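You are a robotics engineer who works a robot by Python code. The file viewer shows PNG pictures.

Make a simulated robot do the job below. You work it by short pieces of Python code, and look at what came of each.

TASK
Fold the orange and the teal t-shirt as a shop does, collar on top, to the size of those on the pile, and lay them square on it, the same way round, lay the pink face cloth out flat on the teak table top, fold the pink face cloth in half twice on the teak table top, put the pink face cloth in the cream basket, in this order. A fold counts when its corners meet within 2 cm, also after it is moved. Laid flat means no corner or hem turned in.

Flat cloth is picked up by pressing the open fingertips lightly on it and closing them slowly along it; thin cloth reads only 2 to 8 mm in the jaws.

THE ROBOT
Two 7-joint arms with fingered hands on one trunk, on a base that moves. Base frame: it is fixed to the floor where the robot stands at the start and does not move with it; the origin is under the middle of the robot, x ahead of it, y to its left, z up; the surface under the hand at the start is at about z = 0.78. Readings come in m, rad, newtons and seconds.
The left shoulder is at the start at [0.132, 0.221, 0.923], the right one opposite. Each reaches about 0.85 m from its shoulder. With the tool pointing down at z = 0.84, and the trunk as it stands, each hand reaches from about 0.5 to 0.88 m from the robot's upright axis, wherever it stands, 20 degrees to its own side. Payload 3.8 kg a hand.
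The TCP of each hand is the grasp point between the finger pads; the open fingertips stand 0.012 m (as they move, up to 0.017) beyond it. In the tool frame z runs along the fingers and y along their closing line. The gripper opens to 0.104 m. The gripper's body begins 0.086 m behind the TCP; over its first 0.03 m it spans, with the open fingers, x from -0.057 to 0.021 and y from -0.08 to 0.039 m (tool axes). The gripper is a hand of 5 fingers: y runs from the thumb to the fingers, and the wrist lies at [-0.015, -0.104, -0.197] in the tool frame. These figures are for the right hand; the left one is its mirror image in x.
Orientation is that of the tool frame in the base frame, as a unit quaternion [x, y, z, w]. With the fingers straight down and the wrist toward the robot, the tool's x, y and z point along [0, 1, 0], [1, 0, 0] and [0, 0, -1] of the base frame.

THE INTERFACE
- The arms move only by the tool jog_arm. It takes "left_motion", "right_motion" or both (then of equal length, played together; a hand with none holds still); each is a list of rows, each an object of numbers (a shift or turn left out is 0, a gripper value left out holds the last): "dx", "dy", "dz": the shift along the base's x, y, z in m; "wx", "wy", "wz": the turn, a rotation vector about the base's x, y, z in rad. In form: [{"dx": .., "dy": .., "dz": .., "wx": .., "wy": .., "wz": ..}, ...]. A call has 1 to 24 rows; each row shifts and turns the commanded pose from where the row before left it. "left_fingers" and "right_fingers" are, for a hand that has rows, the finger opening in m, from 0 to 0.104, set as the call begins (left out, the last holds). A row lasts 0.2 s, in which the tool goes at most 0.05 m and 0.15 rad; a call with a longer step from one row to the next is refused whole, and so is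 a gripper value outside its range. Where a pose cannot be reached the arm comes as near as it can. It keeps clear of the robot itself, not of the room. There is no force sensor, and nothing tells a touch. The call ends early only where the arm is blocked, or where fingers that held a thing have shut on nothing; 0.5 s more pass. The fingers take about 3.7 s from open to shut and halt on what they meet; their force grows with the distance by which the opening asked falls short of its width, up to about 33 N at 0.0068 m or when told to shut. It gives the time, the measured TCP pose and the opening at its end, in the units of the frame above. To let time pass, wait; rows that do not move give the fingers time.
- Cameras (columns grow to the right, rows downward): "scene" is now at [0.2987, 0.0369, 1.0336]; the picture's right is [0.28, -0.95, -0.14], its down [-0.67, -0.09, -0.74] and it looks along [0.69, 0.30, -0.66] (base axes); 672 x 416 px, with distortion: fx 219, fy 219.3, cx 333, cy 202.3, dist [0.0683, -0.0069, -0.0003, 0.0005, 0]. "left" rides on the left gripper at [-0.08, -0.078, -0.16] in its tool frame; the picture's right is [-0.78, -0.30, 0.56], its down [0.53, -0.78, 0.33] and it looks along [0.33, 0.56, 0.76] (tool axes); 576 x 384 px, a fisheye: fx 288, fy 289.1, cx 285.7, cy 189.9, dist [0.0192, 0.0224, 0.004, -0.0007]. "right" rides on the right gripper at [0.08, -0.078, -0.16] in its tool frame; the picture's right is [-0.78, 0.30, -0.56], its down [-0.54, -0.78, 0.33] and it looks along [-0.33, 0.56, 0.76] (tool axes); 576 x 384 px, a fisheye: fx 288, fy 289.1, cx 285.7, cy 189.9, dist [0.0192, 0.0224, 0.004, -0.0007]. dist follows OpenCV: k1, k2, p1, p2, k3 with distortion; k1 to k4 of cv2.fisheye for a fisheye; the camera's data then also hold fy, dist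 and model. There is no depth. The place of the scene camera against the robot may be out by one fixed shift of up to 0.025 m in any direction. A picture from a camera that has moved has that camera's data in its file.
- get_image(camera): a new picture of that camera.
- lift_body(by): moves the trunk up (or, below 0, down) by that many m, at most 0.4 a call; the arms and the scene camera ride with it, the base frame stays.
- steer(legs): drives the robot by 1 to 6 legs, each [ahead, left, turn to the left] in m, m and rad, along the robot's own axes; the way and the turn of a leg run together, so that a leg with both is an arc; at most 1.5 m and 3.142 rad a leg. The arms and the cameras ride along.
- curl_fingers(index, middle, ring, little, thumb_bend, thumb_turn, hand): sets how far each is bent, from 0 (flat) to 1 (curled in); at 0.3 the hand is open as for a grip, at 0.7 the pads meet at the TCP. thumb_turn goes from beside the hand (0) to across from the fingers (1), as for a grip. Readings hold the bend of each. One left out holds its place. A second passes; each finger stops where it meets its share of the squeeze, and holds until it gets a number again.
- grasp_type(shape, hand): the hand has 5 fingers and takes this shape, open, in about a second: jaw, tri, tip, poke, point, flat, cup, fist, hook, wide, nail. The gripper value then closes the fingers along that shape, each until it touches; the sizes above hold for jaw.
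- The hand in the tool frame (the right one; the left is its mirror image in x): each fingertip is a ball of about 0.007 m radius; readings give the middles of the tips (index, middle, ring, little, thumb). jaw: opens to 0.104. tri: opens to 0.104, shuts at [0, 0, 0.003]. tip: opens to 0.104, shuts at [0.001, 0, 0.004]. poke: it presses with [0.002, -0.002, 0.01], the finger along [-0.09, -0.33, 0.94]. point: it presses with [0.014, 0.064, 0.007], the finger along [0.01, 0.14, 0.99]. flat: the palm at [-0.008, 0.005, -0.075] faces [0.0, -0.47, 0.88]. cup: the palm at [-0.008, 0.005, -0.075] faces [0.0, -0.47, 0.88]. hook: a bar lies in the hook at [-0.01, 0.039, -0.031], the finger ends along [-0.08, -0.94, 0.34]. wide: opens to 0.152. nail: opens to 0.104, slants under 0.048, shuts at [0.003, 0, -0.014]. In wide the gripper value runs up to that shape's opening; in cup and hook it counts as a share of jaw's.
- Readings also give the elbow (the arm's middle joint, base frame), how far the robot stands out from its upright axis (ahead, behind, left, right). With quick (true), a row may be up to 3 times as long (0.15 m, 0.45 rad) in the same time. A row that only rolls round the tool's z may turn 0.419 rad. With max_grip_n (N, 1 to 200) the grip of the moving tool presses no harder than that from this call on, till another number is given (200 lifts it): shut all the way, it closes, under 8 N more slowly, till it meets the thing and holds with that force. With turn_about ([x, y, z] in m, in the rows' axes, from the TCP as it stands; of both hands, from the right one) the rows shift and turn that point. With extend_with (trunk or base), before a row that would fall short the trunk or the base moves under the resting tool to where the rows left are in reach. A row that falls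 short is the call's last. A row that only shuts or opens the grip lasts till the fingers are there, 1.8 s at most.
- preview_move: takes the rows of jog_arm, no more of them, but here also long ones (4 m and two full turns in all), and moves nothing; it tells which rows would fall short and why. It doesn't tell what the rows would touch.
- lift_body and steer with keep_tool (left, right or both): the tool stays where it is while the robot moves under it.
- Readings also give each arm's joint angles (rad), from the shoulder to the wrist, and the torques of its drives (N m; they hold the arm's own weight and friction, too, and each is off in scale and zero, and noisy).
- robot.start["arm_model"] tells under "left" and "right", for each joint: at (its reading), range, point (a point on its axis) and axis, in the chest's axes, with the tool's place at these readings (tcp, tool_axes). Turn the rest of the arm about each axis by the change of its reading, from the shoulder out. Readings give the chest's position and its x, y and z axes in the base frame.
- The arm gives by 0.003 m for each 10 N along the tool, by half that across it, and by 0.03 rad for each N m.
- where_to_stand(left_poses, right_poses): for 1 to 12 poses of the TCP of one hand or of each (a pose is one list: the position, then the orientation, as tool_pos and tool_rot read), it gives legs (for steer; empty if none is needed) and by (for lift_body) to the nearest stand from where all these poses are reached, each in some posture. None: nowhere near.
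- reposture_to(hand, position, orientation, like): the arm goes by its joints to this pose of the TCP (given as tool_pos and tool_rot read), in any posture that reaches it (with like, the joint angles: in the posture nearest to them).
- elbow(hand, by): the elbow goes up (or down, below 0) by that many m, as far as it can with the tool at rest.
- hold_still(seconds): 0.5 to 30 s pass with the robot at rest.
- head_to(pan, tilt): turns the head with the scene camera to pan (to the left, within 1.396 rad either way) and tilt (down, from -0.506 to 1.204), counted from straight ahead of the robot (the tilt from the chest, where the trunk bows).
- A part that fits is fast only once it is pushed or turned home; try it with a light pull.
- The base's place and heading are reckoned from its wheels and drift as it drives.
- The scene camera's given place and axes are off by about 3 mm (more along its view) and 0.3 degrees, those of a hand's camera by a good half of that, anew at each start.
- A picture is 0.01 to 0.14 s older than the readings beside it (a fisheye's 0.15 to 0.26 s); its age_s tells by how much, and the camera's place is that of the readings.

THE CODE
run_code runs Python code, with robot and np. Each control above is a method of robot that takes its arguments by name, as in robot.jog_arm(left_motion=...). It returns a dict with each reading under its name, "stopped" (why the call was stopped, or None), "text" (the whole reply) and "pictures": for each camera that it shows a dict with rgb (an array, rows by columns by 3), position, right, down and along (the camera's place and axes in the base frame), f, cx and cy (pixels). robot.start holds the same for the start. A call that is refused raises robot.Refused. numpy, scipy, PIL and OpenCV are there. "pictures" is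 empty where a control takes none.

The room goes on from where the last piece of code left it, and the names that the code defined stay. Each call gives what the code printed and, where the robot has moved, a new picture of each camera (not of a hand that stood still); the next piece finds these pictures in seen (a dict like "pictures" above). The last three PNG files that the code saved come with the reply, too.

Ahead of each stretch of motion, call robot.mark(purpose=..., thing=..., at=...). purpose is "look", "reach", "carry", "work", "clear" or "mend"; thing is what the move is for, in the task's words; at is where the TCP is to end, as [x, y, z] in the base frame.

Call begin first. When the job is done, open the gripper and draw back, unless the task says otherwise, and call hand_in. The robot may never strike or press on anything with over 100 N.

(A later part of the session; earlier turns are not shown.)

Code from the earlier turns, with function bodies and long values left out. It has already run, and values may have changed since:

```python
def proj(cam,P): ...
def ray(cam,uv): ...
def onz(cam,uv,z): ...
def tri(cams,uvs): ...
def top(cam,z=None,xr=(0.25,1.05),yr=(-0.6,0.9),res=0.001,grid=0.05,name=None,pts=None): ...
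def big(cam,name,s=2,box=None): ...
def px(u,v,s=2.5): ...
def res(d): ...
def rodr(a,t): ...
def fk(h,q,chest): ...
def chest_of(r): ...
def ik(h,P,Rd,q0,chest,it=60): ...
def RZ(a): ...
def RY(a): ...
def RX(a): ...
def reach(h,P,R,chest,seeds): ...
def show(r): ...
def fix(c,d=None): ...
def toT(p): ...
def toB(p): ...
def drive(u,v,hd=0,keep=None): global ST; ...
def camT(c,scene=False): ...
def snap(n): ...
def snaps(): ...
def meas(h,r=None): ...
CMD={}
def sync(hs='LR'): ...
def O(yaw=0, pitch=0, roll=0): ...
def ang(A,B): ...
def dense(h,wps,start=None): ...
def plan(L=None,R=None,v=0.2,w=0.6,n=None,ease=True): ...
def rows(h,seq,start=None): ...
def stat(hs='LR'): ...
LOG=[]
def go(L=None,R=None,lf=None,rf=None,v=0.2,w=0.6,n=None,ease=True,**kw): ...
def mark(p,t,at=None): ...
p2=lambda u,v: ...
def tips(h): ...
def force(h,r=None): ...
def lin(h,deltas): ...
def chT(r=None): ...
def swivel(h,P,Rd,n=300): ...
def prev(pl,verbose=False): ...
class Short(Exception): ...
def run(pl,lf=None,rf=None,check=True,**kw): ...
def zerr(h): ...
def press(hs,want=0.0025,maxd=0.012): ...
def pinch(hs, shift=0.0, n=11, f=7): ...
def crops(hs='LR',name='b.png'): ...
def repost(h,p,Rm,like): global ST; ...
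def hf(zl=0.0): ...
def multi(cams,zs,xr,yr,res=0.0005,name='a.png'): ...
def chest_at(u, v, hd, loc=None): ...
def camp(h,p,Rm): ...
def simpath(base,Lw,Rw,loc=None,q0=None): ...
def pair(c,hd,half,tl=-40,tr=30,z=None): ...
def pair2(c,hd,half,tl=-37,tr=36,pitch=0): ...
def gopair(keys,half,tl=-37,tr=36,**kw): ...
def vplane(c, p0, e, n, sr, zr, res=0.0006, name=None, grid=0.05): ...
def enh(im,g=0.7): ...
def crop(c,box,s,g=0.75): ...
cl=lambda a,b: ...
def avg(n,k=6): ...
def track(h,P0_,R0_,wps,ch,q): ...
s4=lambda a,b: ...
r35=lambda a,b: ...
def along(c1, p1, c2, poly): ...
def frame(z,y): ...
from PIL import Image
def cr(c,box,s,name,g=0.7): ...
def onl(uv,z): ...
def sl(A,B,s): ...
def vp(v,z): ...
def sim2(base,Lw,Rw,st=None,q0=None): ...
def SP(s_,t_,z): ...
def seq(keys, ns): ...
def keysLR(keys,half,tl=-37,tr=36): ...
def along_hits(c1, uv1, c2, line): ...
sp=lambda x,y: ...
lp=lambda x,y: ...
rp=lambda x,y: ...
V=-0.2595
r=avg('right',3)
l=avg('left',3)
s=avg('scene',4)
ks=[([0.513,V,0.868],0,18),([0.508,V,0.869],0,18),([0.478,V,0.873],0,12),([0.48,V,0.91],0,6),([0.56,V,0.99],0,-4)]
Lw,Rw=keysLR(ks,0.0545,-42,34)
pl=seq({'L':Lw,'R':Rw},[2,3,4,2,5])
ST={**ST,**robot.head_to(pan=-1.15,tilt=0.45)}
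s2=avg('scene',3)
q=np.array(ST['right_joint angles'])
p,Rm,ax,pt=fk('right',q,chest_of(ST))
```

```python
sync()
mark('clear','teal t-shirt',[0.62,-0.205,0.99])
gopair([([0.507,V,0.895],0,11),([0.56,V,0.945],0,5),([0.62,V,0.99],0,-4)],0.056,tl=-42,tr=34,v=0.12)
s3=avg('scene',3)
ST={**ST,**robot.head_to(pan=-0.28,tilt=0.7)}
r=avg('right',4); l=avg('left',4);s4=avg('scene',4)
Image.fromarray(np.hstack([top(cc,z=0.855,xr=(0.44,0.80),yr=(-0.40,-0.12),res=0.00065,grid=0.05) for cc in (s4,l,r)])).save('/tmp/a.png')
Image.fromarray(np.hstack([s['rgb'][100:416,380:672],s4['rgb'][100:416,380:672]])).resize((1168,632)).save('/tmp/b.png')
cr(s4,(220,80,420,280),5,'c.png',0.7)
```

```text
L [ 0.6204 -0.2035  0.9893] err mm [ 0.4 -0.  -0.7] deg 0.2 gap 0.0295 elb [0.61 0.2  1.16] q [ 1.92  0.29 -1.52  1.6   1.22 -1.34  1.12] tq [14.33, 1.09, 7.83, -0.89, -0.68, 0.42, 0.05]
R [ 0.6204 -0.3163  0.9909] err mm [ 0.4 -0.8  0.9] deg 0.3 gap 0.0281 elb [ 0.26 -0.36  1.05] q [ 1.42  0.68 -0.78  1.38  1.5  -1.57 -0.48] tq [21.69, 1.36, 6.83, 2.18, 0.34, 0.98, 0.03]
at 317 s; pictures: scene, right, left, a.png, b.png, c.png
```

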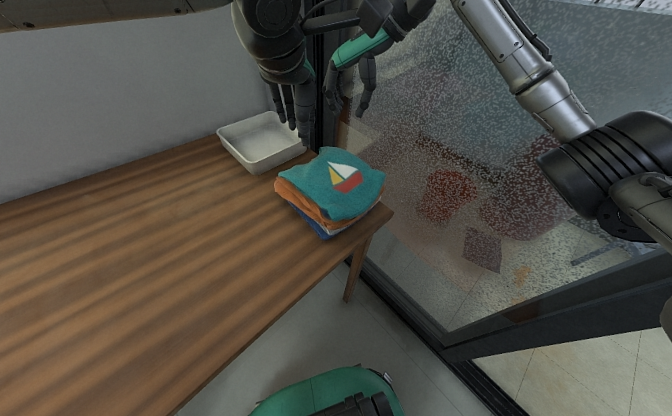

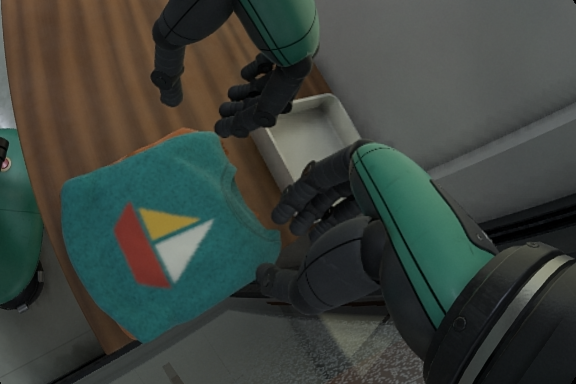

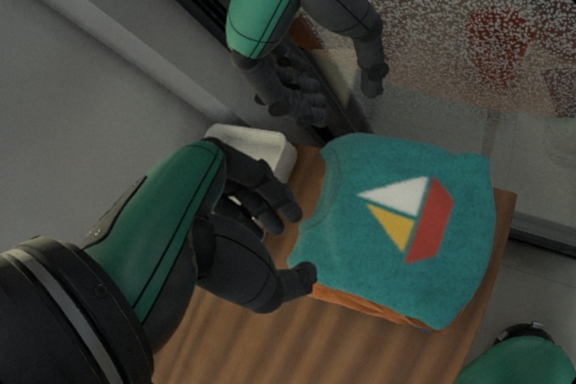

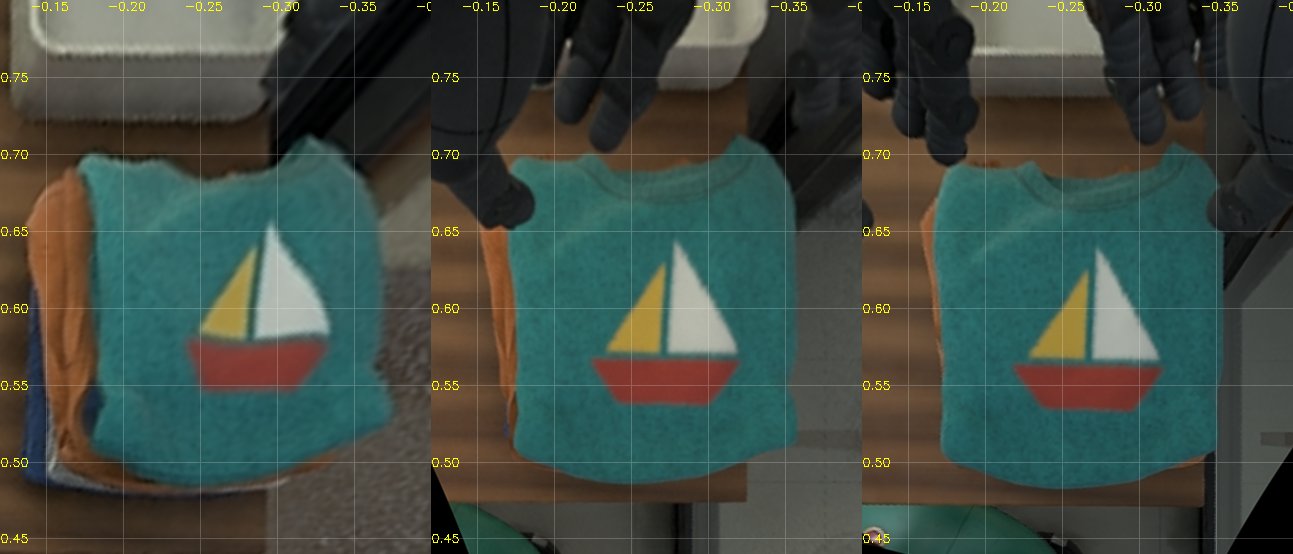

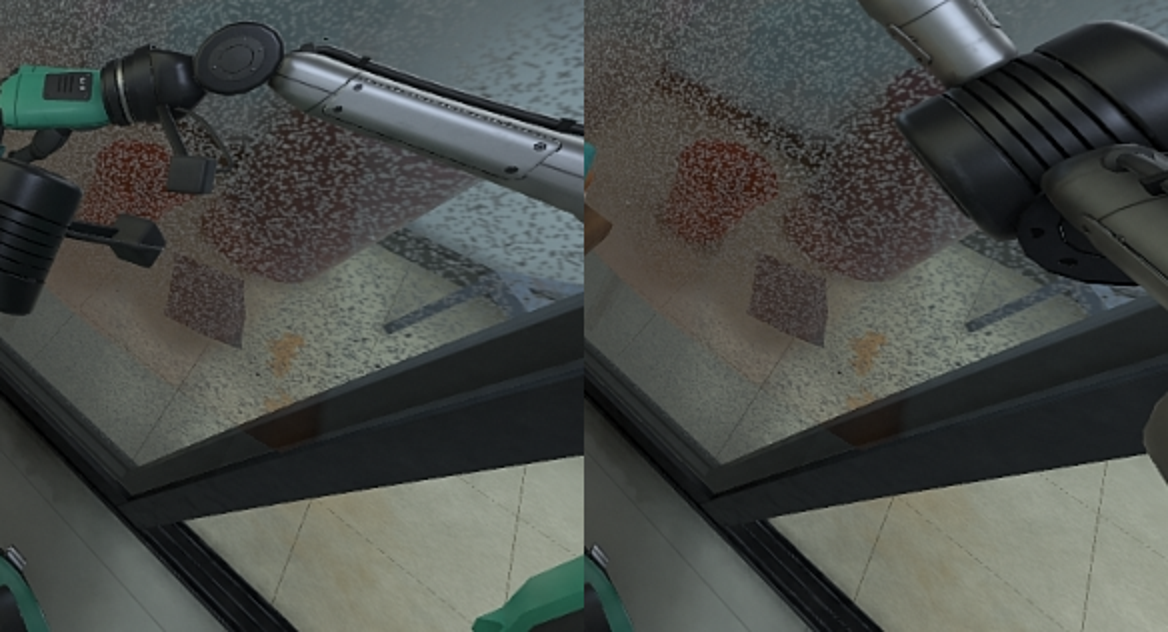

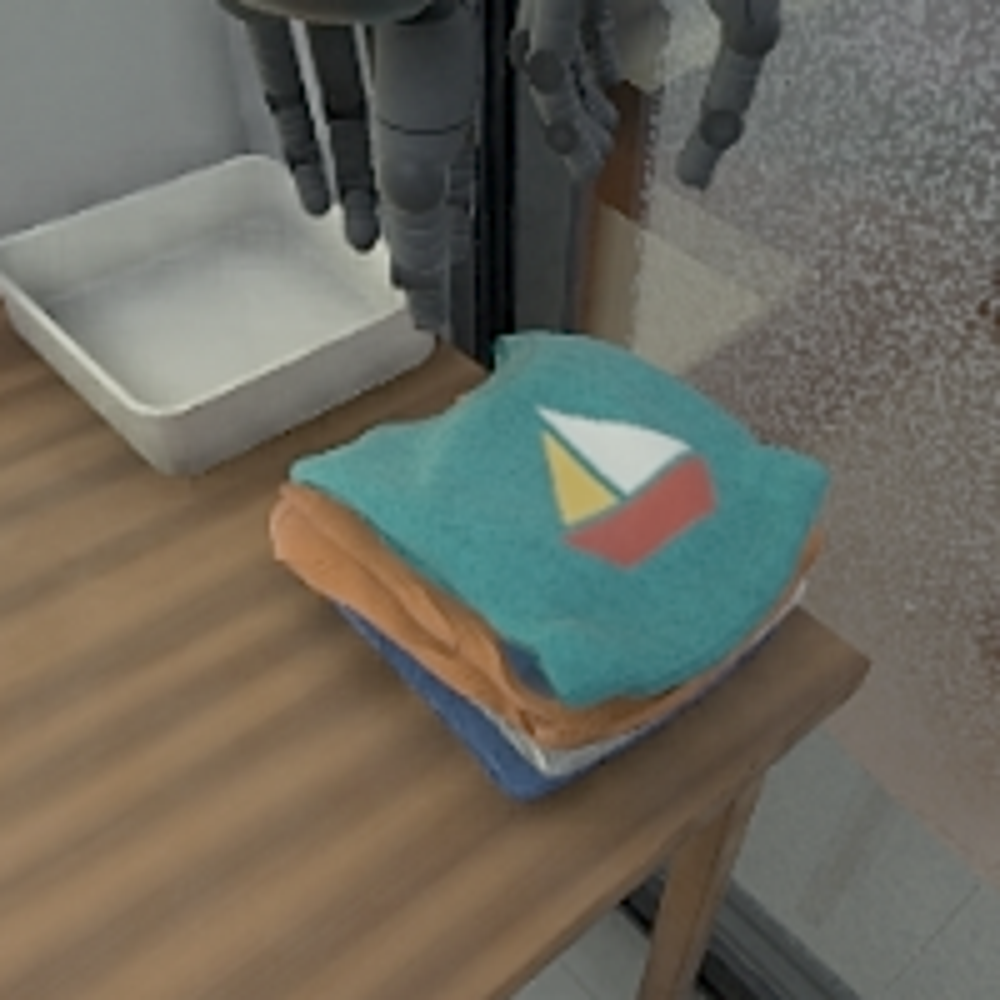

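```python
def rect(k,x,y,z=0.855):
    x0=[0,431,862][k];return np.array([0.80-y*0.00065,-0.12-(x-x0)*0.00065,z])
cams=[s4,l,r]
F={'sailtip':[(271,221),(675,241),(1097,249)],'hull_tl':[(188,341),(592,359),(1014,365)],'hull_tr':[(328,340),(738,361),(1162,367)],'hull_bl':[(201,391),(618,402),(1044,409)],'hull_br':[(296,392),(707,404),(1132,411)],
'neckL':[(162,160),(595,156),(1032,161)],'neckR':[(310,137),(742,137),(1177,143)],'shoulderL':[(85,157),(518,158),(950,166)],'nearL':[(97,447),(516,450),(942,455)],'nearR':[(391,420),(796,440),(1216,450)]}
for k,v in F.items():
    P,e=tri(cams,[proj(c,rect(i,*xy)) for i,(c,xy) in enumerate(zip(cams,v))]);print(k,P.round(3),e)
```

```text
sailtip [ 0.631 -0.273  0.882] [0.0015, 0.0016, 0.0031]
hull_tl [ 0.561 -0.224  0.881] [0.0003, 0.0017, 0.0019]
hull_tr [ 0.561 -0.312  0.879] [0.0023, 0.0009, 0.0031]
hull_bl [ 0.536 -0.24   0.87 ] [0.0011, 0.0016, 0.0027]
hull_br [ 0.534 -0.295  0.874] [0.0004, 0.0023, 0.0021]
neckL [ 0.7   -0.228  0.85 ] [0.0006, 0.0018, 0.0021]
neckR [ 0.712 -0.324  0.852] [0.0017, 0.0012, 0.0028]
shoulderL [ 0.696 -0.176  0.854] [0.002, 0.0015, 0.0032]
nearL [ 0.506 -0.177  0.866] [0.0015, 0.0021, 0.001]
nearR [ 0.512 -0.344  0.884] [0.0003, 0.0027, 0.003]
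at 317 s; pictures: none, as the robot has not moved
```

```python
Rp=O(-25,24,0)
palm=np.array([0.008,0.005,-0.075])
Pp=np.array([0.565,-0.252,0.862])-Rp@palm;print(Pp, 'cam',camp('L',Pp,Rp).round(3),'tips',(Pp+Rp@[0,0.105,-0.02]).round(3))
B=(0.177,0.121,-27.6)
sim2(B,[(Pp+[0,0,0.07],Rp),(Pp,Rp)],[([0.72,-0.29,1.10],O(20,0,0))]);
print(prev(plan([(Pp+[0,0,0.08],Rp)],[([0.72,-0.29,1.10],O(20,0,0))]),True))
```

```text
[ 0.58512643 -0.27021213  0.79145041] cam [ 0.428 -0.285  0.906] tips [ 0.665 -0.307  0.852]
L 0 e0.000 m0.30(j2) elb [0.56 0.1  1.1 ] wr [ 0.43 -0.18  1.  ] q [ 1.75 -0.1  -1.89  1.52  0.52 -1.5   1.89]
L 1 e0.000 m0.25(j2) elb [0.55 0.09 1.06] wr [ 0.43 -0.18  0.93] q [ 1.63 -0.15 -1.99  1.41  0.43 -1.43  1.97]
R 0 e0.000 m0.48(j6) elb [ 0.34 -0.31  1.13] wr [ 0.63 -0.34  1.3 ] q [ 1.76  0.34 -0.85  0.94  1.32 -1.53 -0.31]
every row is in reach
True
at 317 s; pictures: scene
```

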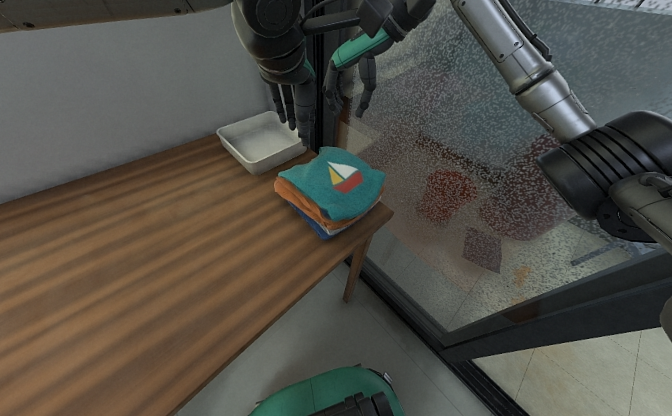

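```python
mark('work','teal t-shirt',list(Pp))
go([(Pp+[0,0.01,0.135],Rp)],[([0.72,-0.29,1.11],O(20,0,0))],v=0.18,w=0.7)
ST={**ST,**robot.grasp_type(shape='flat',hand='left')}
print(ST['left_fingertips'],ST['left_bend']);T=tips('L');print(T.round(3),(T[:,2]-meas('L')[0][2]).round(3))
s=avg('scene',3);cr(s,(220,80,440,280),5,'c.png',0.7)
```

```text
L [ 0.5854 -0.261   0.9266] err mm [ 0.2 -0.8  0.1] deg 0.5 gap 0.0295 elb [0.57 0.12 1.14] q [ 1.88 -0.04 -1.8   1.63  0.62 -1.55  1.84] tq [13.33, 1.48, 7.04, -1.38, -1.04, -0.2, -0.04]
R [ 0.7206 -0.2906  1.1105] err mm [ 0.6 -0.6  0.5] deg 0.2 gap 0.0281 elb [ 0.35 -0.3   1.14] q [ 1.79  0.33 -0.84  0.91  1.31 -1.55 -0.32] tq [24.85, 0.07, 4.78, 2.47, 0.21, 1.14, 0.05]
[[-0.0105, 0.0918, -0.0183], [0.0112, 0.099, -0.013], [0.0337, 0.0958, -0.021], [0.0534, 0.0705, -0.0299], [-0.0453, 0.0534, -0.0471]] [0.04, 0.05, 0.03, 0.1, 0.34, 0.19]
[[ 0.65  -0.303  0.981]
 [ 0.667 -0.287  0.979]
 [ 0.671 -0.264  0.985]
 [ 0.656 -0.235  0.983]
 [ 0.593 -0.314  0.992]] [0.054 0.052 0.058 0.056 0.065]
at 320 s; pictures: scene, right, left, c.png
```

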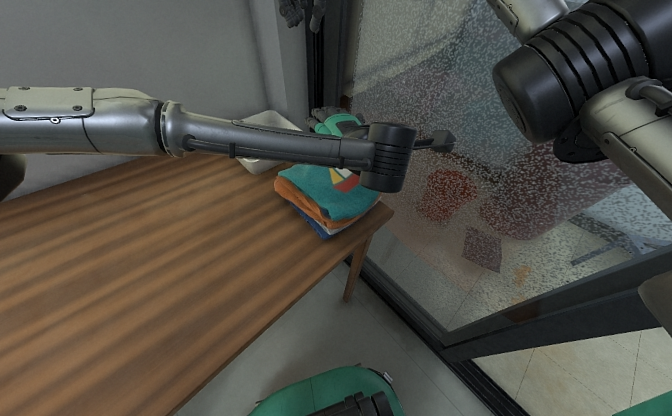

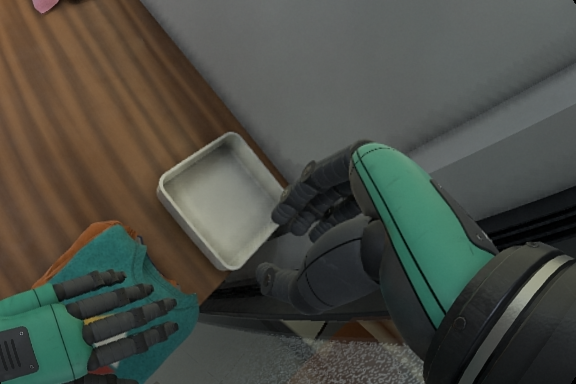

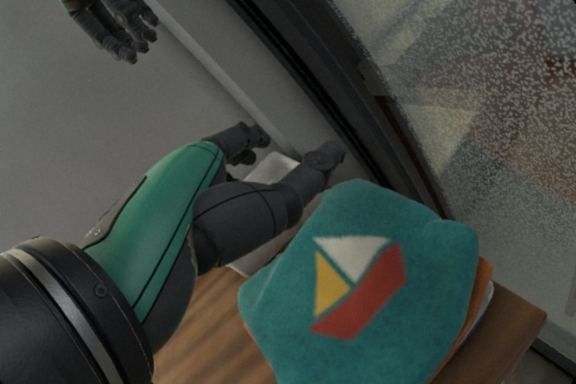

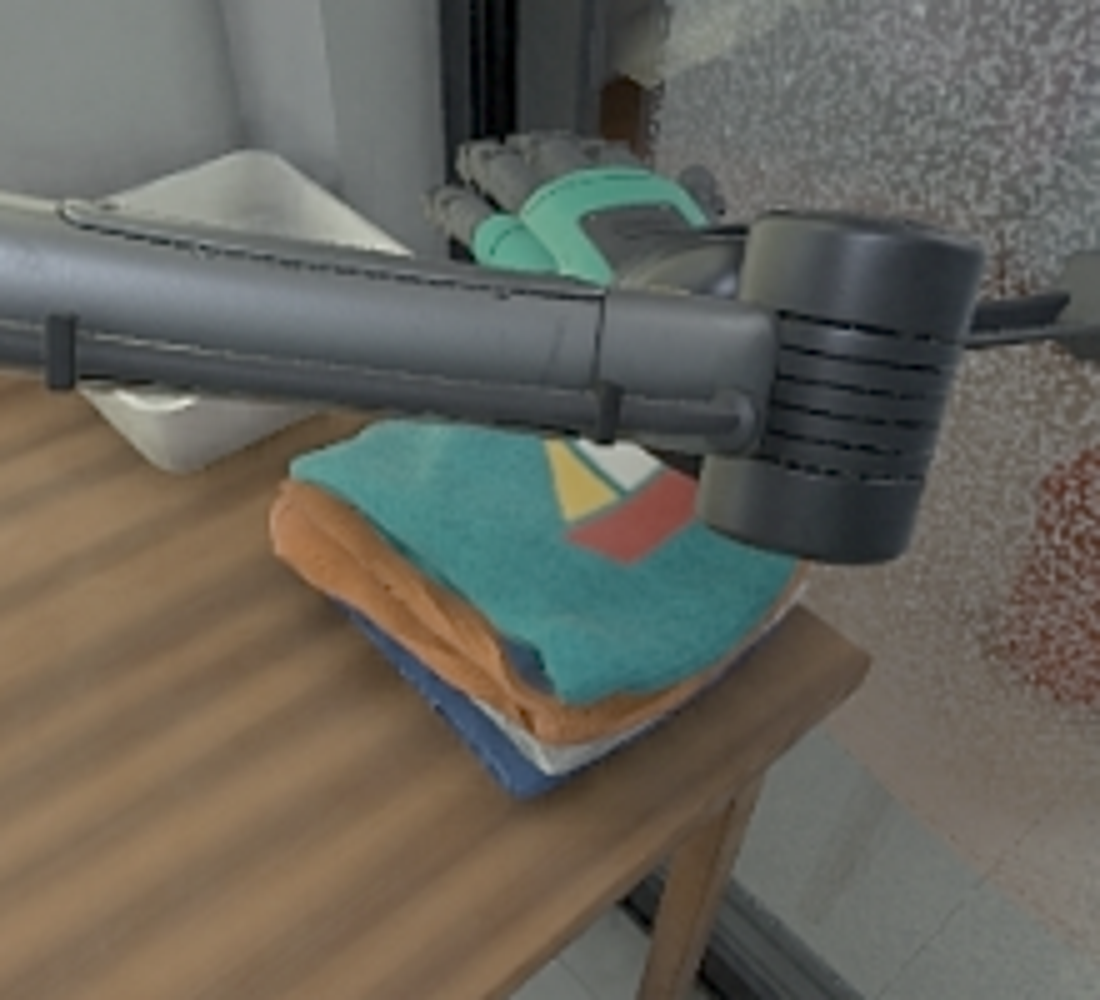

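```python
Rp=O(-25,29,0)
P1=np.array([0.575,-0.268,0.806])
go(L=[(P1+[0,0,0.05],Rp),(P1,Rp)],v=0.1)
for i in range(4):
    e=zerr('L');print(round(e,4),tips('L')[:,2].round(3))
    if e>0.0018: break
    run({'L':lin('L',[[0,0,-0.004]])},check=False,quiet=True)
stat('L')
r=avg('right',3);s=avg('scene',3);cr(s,(220,80,440,280),5,'c.png',0.7)
```

```text
L [ 0.5755 -0.269   0.8062] err mm [ 0.5 -1.   0.2] deg 0.2 gap 0.0 elb [0.54 0.12 0.99] q [ 1.33 -0.07 -1.71  1.46  0.   -1.57  1.73] tq [12.11, -2.95, 6.21, 2.26, -1.06, -0.19, 0.06]
0.0002 [0.875 0.874 0.875 0.875 0.875]
0.0004 [0.871 0.87  0.871 0.871 0.871]
0.0002 [0.867 0.866 0.867 0.867 0.867]
0.0005 [0.863 0.863 0.863 0.863 0.863]
L [ 0.5754 -0.2687  0.7909] err mm [ 0.4 -0.7  0.9] deg 0.2 gap 0.0959 elb [0.53 0.13 0.96] q [ 1.21 -0.07 -1.64  1.43 -0.12 -1.55  1.66] tq [10.88, -4.44, 5.33, 2.33, -0.81, -0.02, 0.03]
at 324 s; pictures: scene, left, c.png
```

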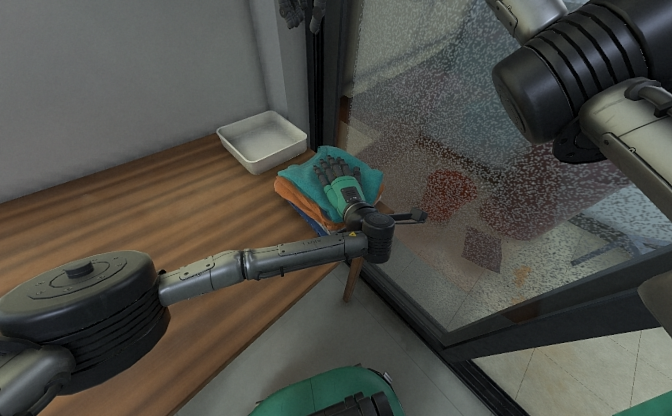

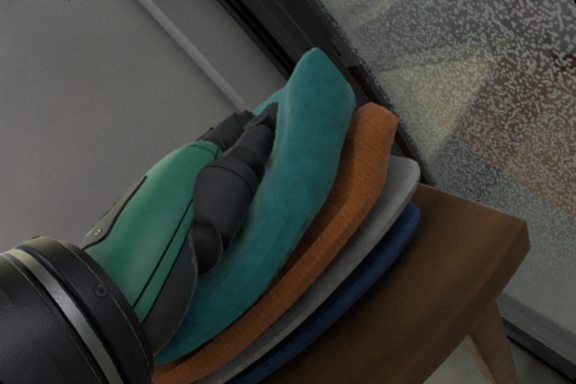

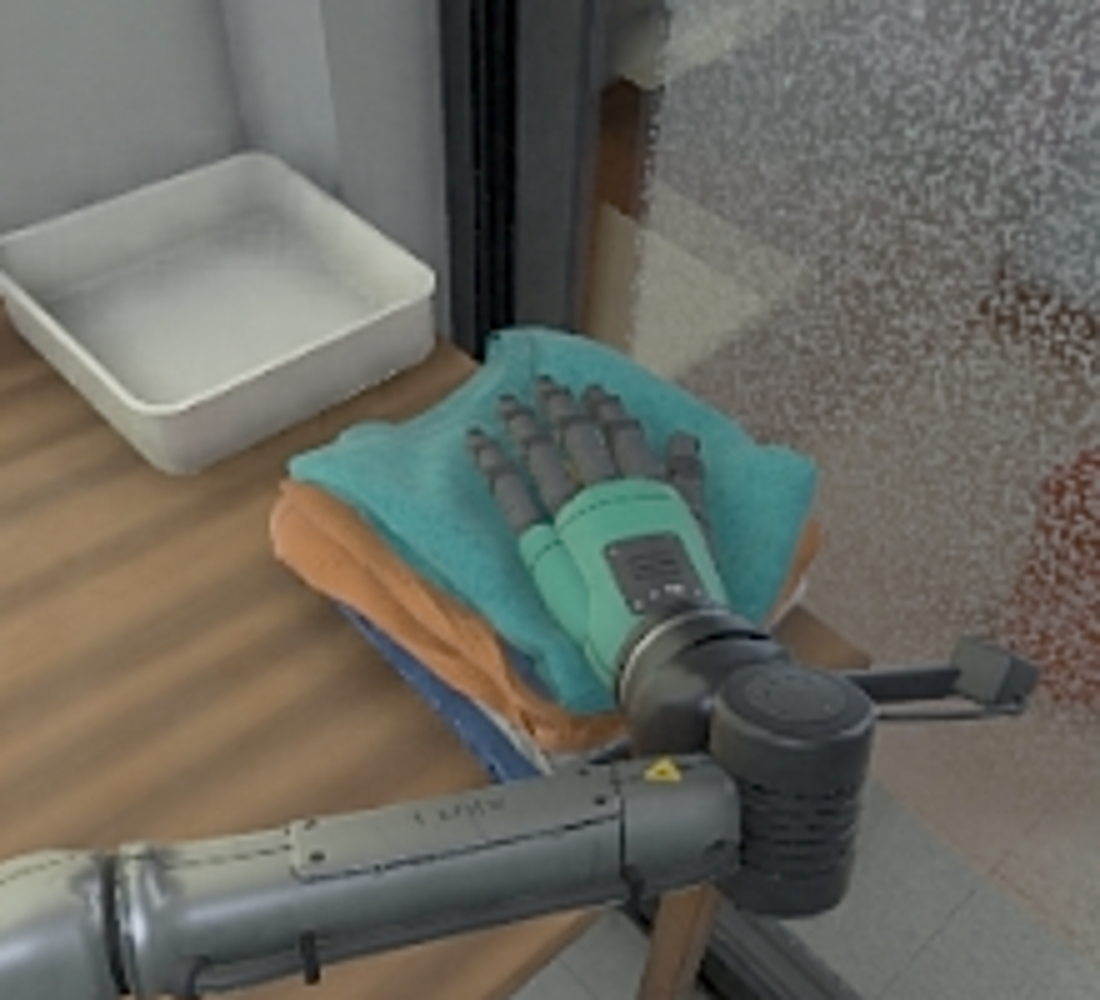

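```python
run({'L':lin('L',[[0,0,-0.004],[0,0,0],[0,0,0]])},check=False)
mark('clear','teal t-shirt',[0.60,-0.22,0.96])
go(L=[(CMD['L'][0]+[0,0,0.05],Rp),([0.59,-0.23,0.95],O(-30,15,0))],v=0.16)
r=avg('right',4); l=avg('left',4);s5=avg('scene',4)
Image.fromarray(np.hstack([top(cc,z=0.86,xr=(0.44,0.80),yr=(-0.40,-0.12),res=0.00065,grid=0.05) for cc in (s5,l,r)])).save('/tmp/a.png')
Image.fromarray(np.hstack([s4['rgb'][120:260,250:410],s5['rgb'][120:260,250:410]])).resize((1280,560),Image.BICUBIC).save('/tmp/b.png')
```

```text
L [ 0.5752 -0.2688  0.7875] err mm [ 0.2 -0.8  1.5] deg 0.3 gap 0.0959 elb [0.53 0.13 0.95] q [ 1.18 -0.07 -1.61  1.42 -0.16 -1.54  1.64] tq [10.56, -4.21, 5.1, 2.61, -0.51, -0.13, 0.0]
L [ 0.5902 -0.2301  0.9499] err mm [ 0.2 -0.1 -0.1] deg 0.4 gap 0.0 elb [0.58 0.15 1.01] q [ 1.36  0.07 -1.23  1.74  0.29 -1.73  1.24] tq [13.16, -2.86, 6.45, 2.18, -1.07, 0.3, 0.05]
at 331 s; pictures: scene, left, a.png, b.png
```

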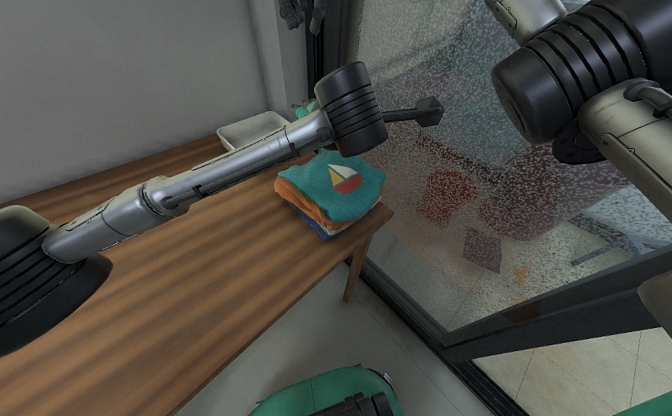

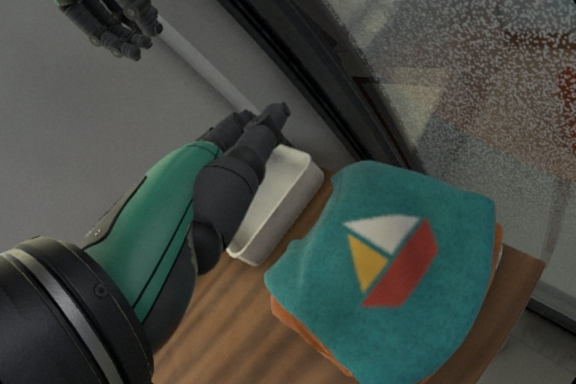

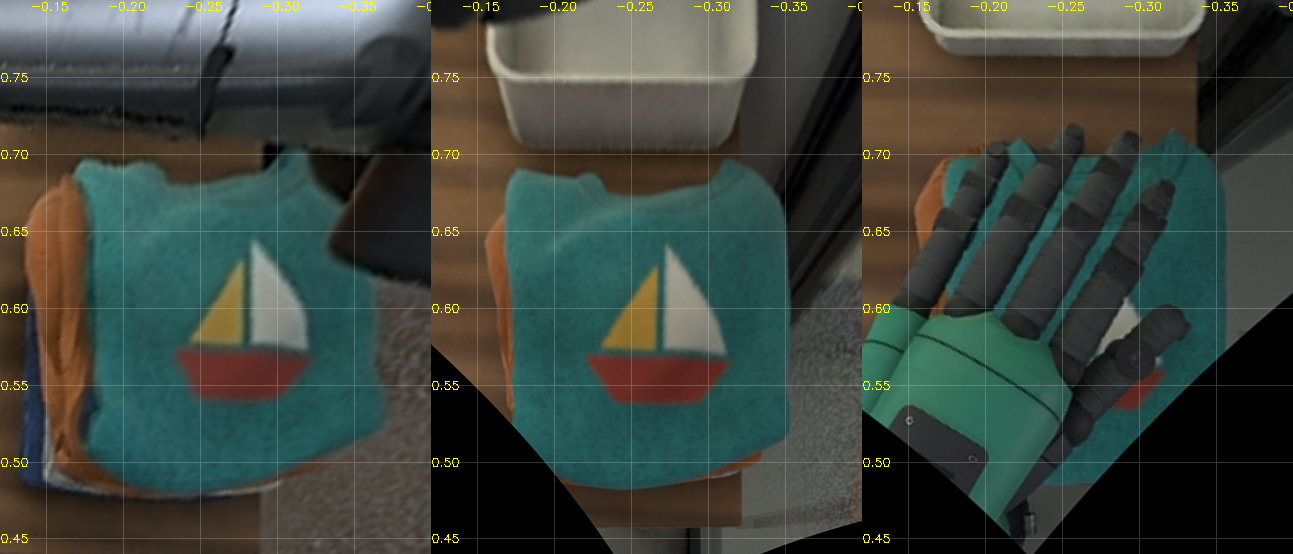

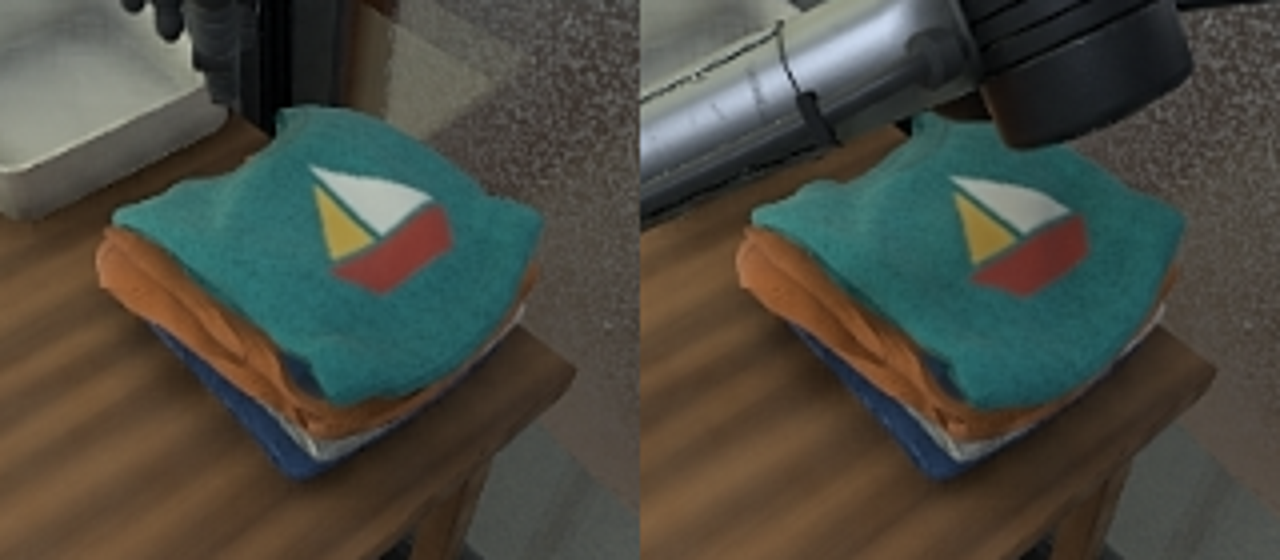

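```python
sync();stat()
mark('reach','pink face cloth',[0.80,0.50,0.90])
drive(0.22,0.27,10);sync()
ST={**ST,**robot.grasp_type(shape='jaw',hand='left')}
ST={**ST,**robot.head_to(pan=0.12,tilt=0.72)}
stat()
s=avg('scene',6);r=avg('right',4);l=avg('left',4)
Image.fromarray(np.hstack([top(cc,z=0.783,xr=(0.72,1.08),yr=(0.28,0.62),res=0.0006,grid=0.05) for cc in (s,r)])).save('/tmp/a.png')
```

```text
L [ 0.5902 -0.2301  0.9499] err mm [0. 0. 0.] deg 0.0 gap 0.0 elb [0.58 0.15 1.01] q [ 1.36  0.07 -1.23  1.74  0.29 -1.73  1.24] tq [13.16, -2.86, 6.45, 2.18, -1.07, 0.3, 0.05]
R [ 0.7211 -0.2908  1.1105] err mm [0. 0. 0.] deg 0.0 gap 0.0281 elb [ 0.35 -0.3   1.14] q [ 1.78  0.33 -0.84  0.91  1.31 -1.55 -0.32] tq [26.25, -0.43, 4.87, 2.54, 0.25, 0.97, 0.01]
base [0.218 0.265 0.   ] 11.94 None
L [0.7574 0.258  0.9501] err mm [ 0.1  0.3 -0.1] deg 0.0 gap 0.1039 elb [0.5  0.54 1.01] q [ 1.36  0.07 -1.23  1.74  0.29 -1.73  1.24] tq [13.31, -2.53, 6.68, 2.45, -0.94, 0.28, 0.01]
R [0.8961 0.2947 1.1105] err mm [ 0.1  0.3 -0.1] deg 0.0 gap 0.0281 elb [0.62 0.05 1.14] q [ 1.78  0.33 -0.84  0.91  1.31 -1.55 -0.32] tq [25.61, -0.4, 5.0, 2.25, 0.36, 1.04, 0.04]
at 336 s; pictures: scene, right, left, a.png
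```

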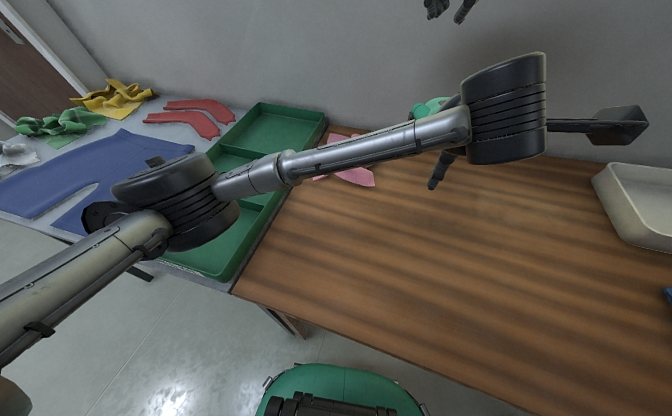

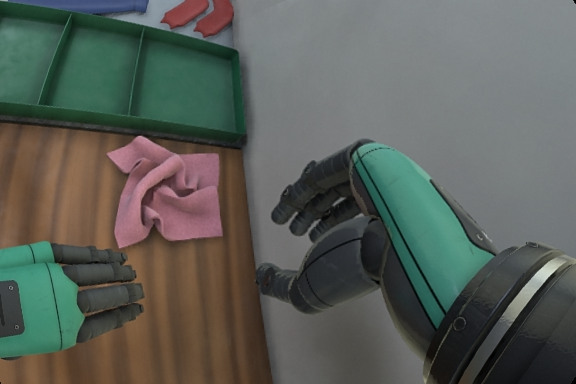

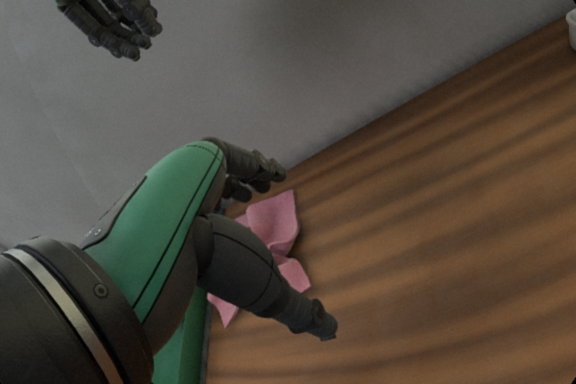

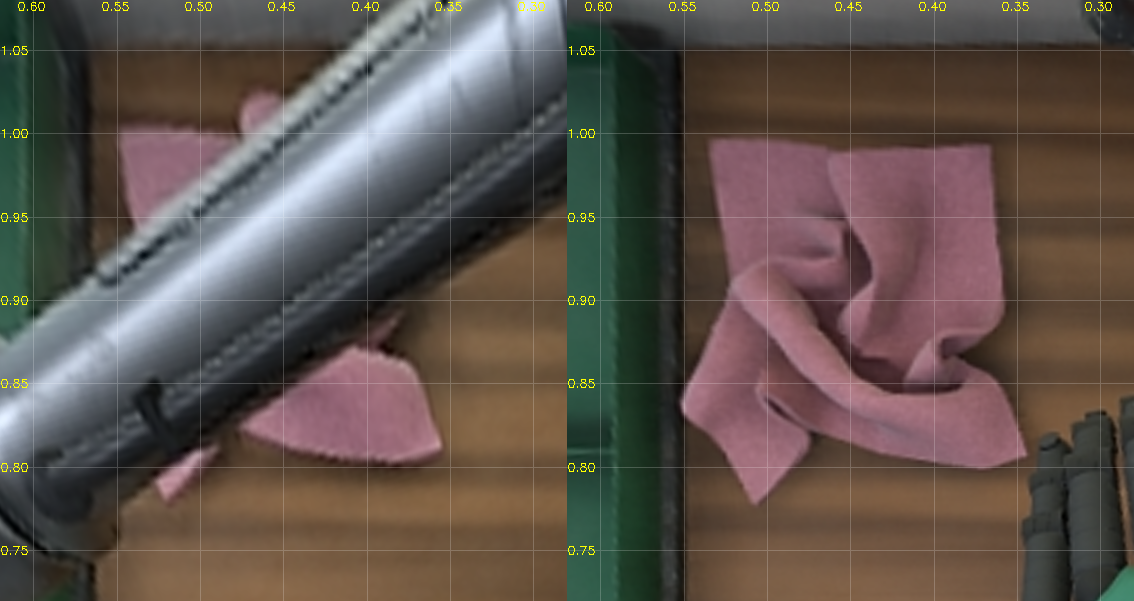

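```python
r=avg('right',10)
top(r,z=0.783,xr=(0.75,1.02),yr=(0.32,0.58),res=0.00025,grid=0.02,name='/tmp/a.png')
cr(r,(95,125,235,260),8,'b.png',0.7)
print(r['position'],s['position'])
```

```text
[0.78767425 0.26829779 1.2704    ] [0.40078298 0.32402353 1.2197    ]
at 336 s; pictures: a.png, b.png
```

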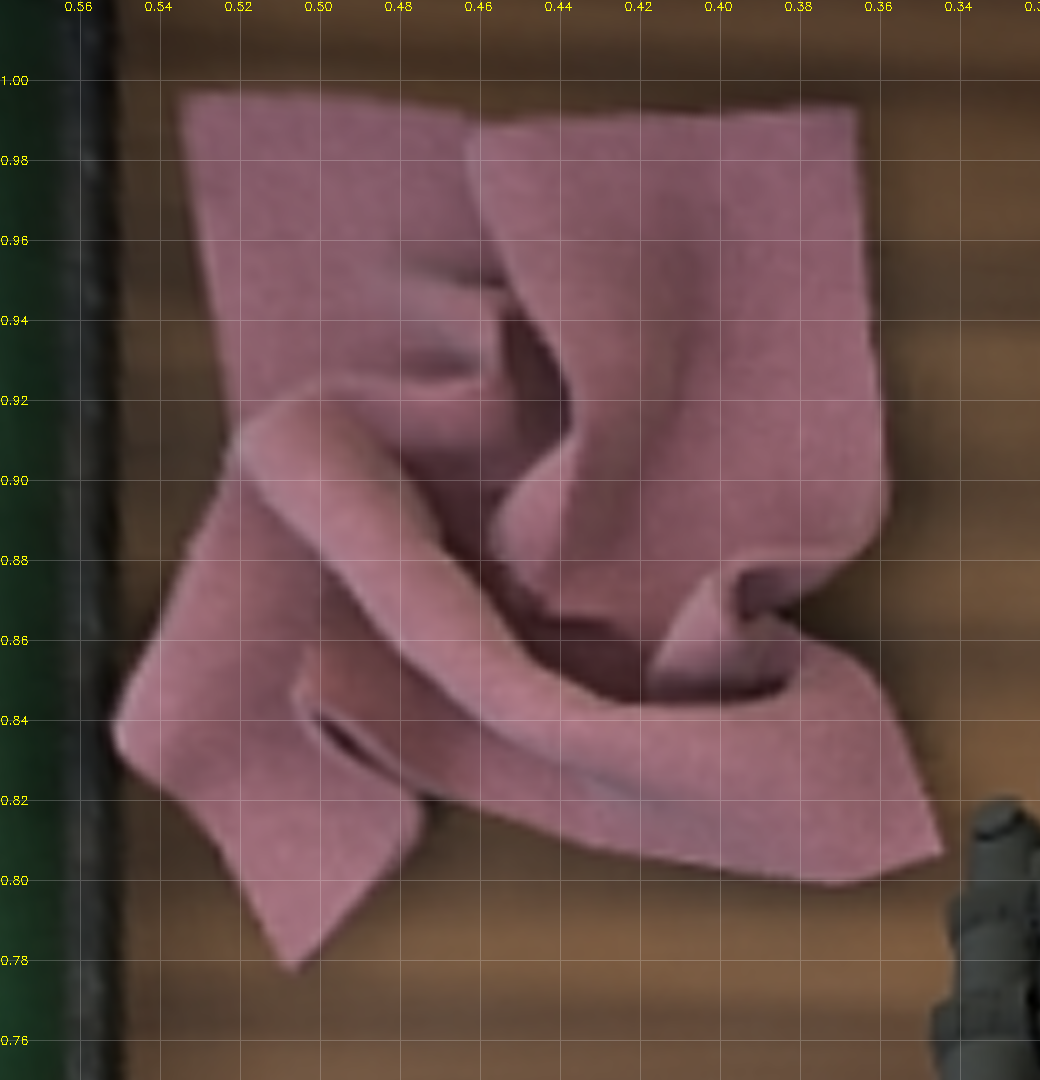

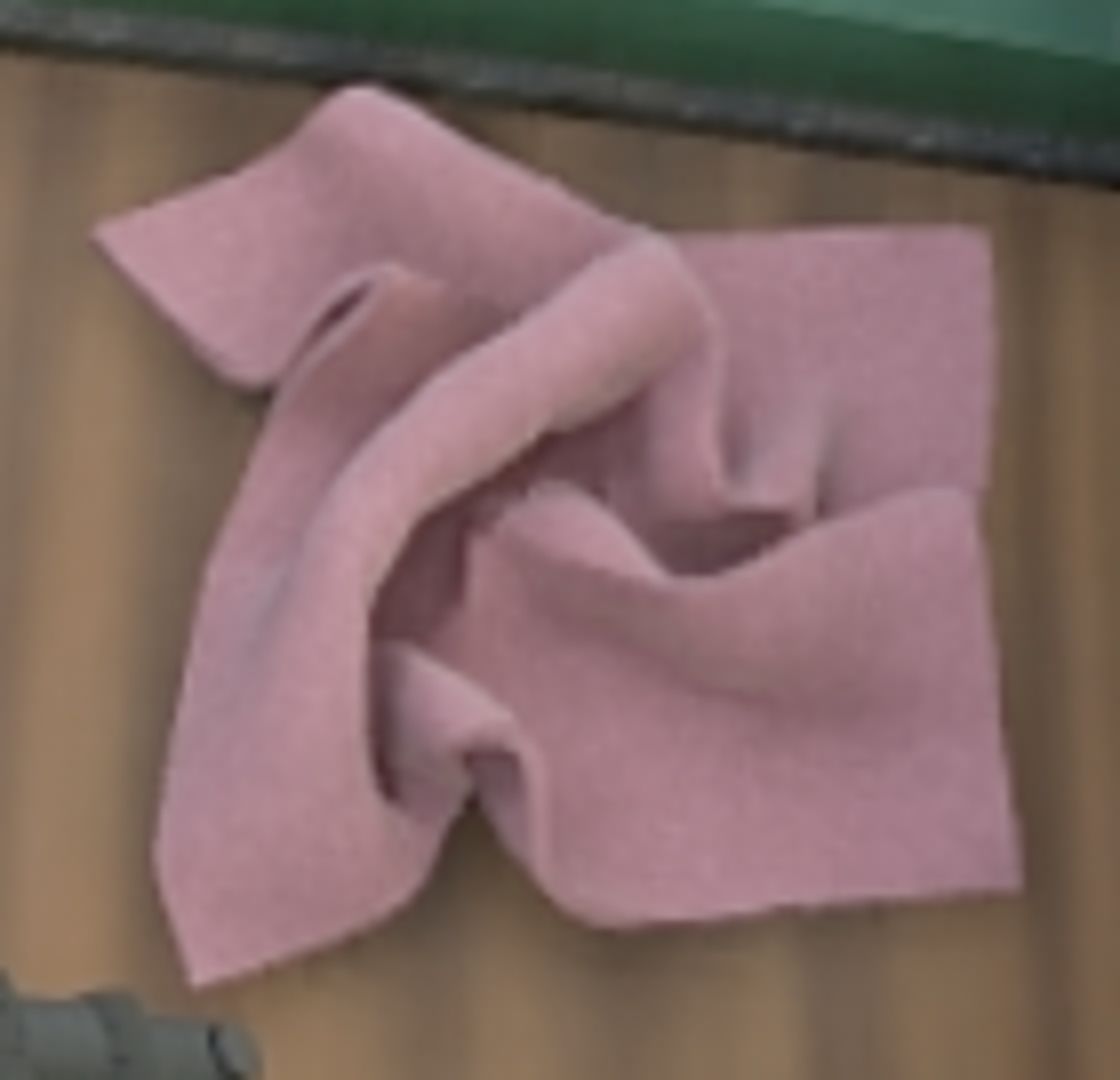

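```python
mark('reach','pink face cloth',[0.806,0.50,0.79])
Lw=[([0.785,0.43,0.925],O(-8,6,0)),([0.805,0.500,0.845],O(-18,0,0))]
Rw=[([0.865,0.315,1.04],O(57,0,0)),([0.824,0.367,0.845],O(55,0,0))]
sim2((0.218,0.265,11.94),Lw,Rw)
go(Lw,Rw,lf=0.028,rf=0.028,v=0.18,w=0.7)
r=avg('right',4);l=avg('left',4);s=avg('scene',4)
pts=np.vstack([tips('L'),tips('R')])
Image.fromarray(np.vstack([np.hstack([top(c,z=z,xr=(0.74,0.90),yr=(0.31,0.57),res=0.0004,grid=0.02,pts=pts) for c in (l,r)]) for z in (0.782,0.795)])).save('/tmp/a.png')
print(ST['left_finger_gap'])
```

```text
L 0 e0.000 m0.67(j6) elb [0.44 0.68 1.01] wr [0.66 0.46 1.11] q [ 1.28  0.57 -1.01  1.8   0.76 -1.33  0.68]
L 1 e0.000 m0.88(j6) elb [0.42 0.69 1.  ] wr [0.71 0.55 1.04] q [ 1.21  0.64 -1.02  1.55  0.98 -1.12  0.25]
R 0 e0.000 m0.55(j6) elb [0.61 0.02 1.08] wr [0.82 0.22 1.24] q [ 1.58  0.43 -0.86  1.26  1.26 -1.46 -0.11]
R 1 e0.000 m0.85(j2) elb [0.58 0.01 0.99] wr [0.78 0.27 1.04] q [ 1.23  0.44 -1.02  1.45  1.02 -1.14  0.06]
L [0.805  0.5004 0.845 ] err mm [0.  0.4 0. ] deg 0.3 gap 0.0284 elb [0.42 0.69 0.99] q [ 1.2   0.64 -1.    1.56  0.97 -1.13  0.25] tq [14.51, 1.13, 7.18, 3.0, -0.28, 0.76, 0.04]
R [0.8237 0.3677 0.8452] err mm [-0.3  0.7  0.2] deg 0.2 gap 0.0281 elb [0.58 0.01 0.98] q [ 1.22  0.44 -1.01  1.45  1.01 -1.15  0.06] tq [22.41, -0.17, 7.03, 2.62, -0.02, 1.09, -0.01]
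0.0284
at 339 s; pictures: scene, right, left, a.png
```

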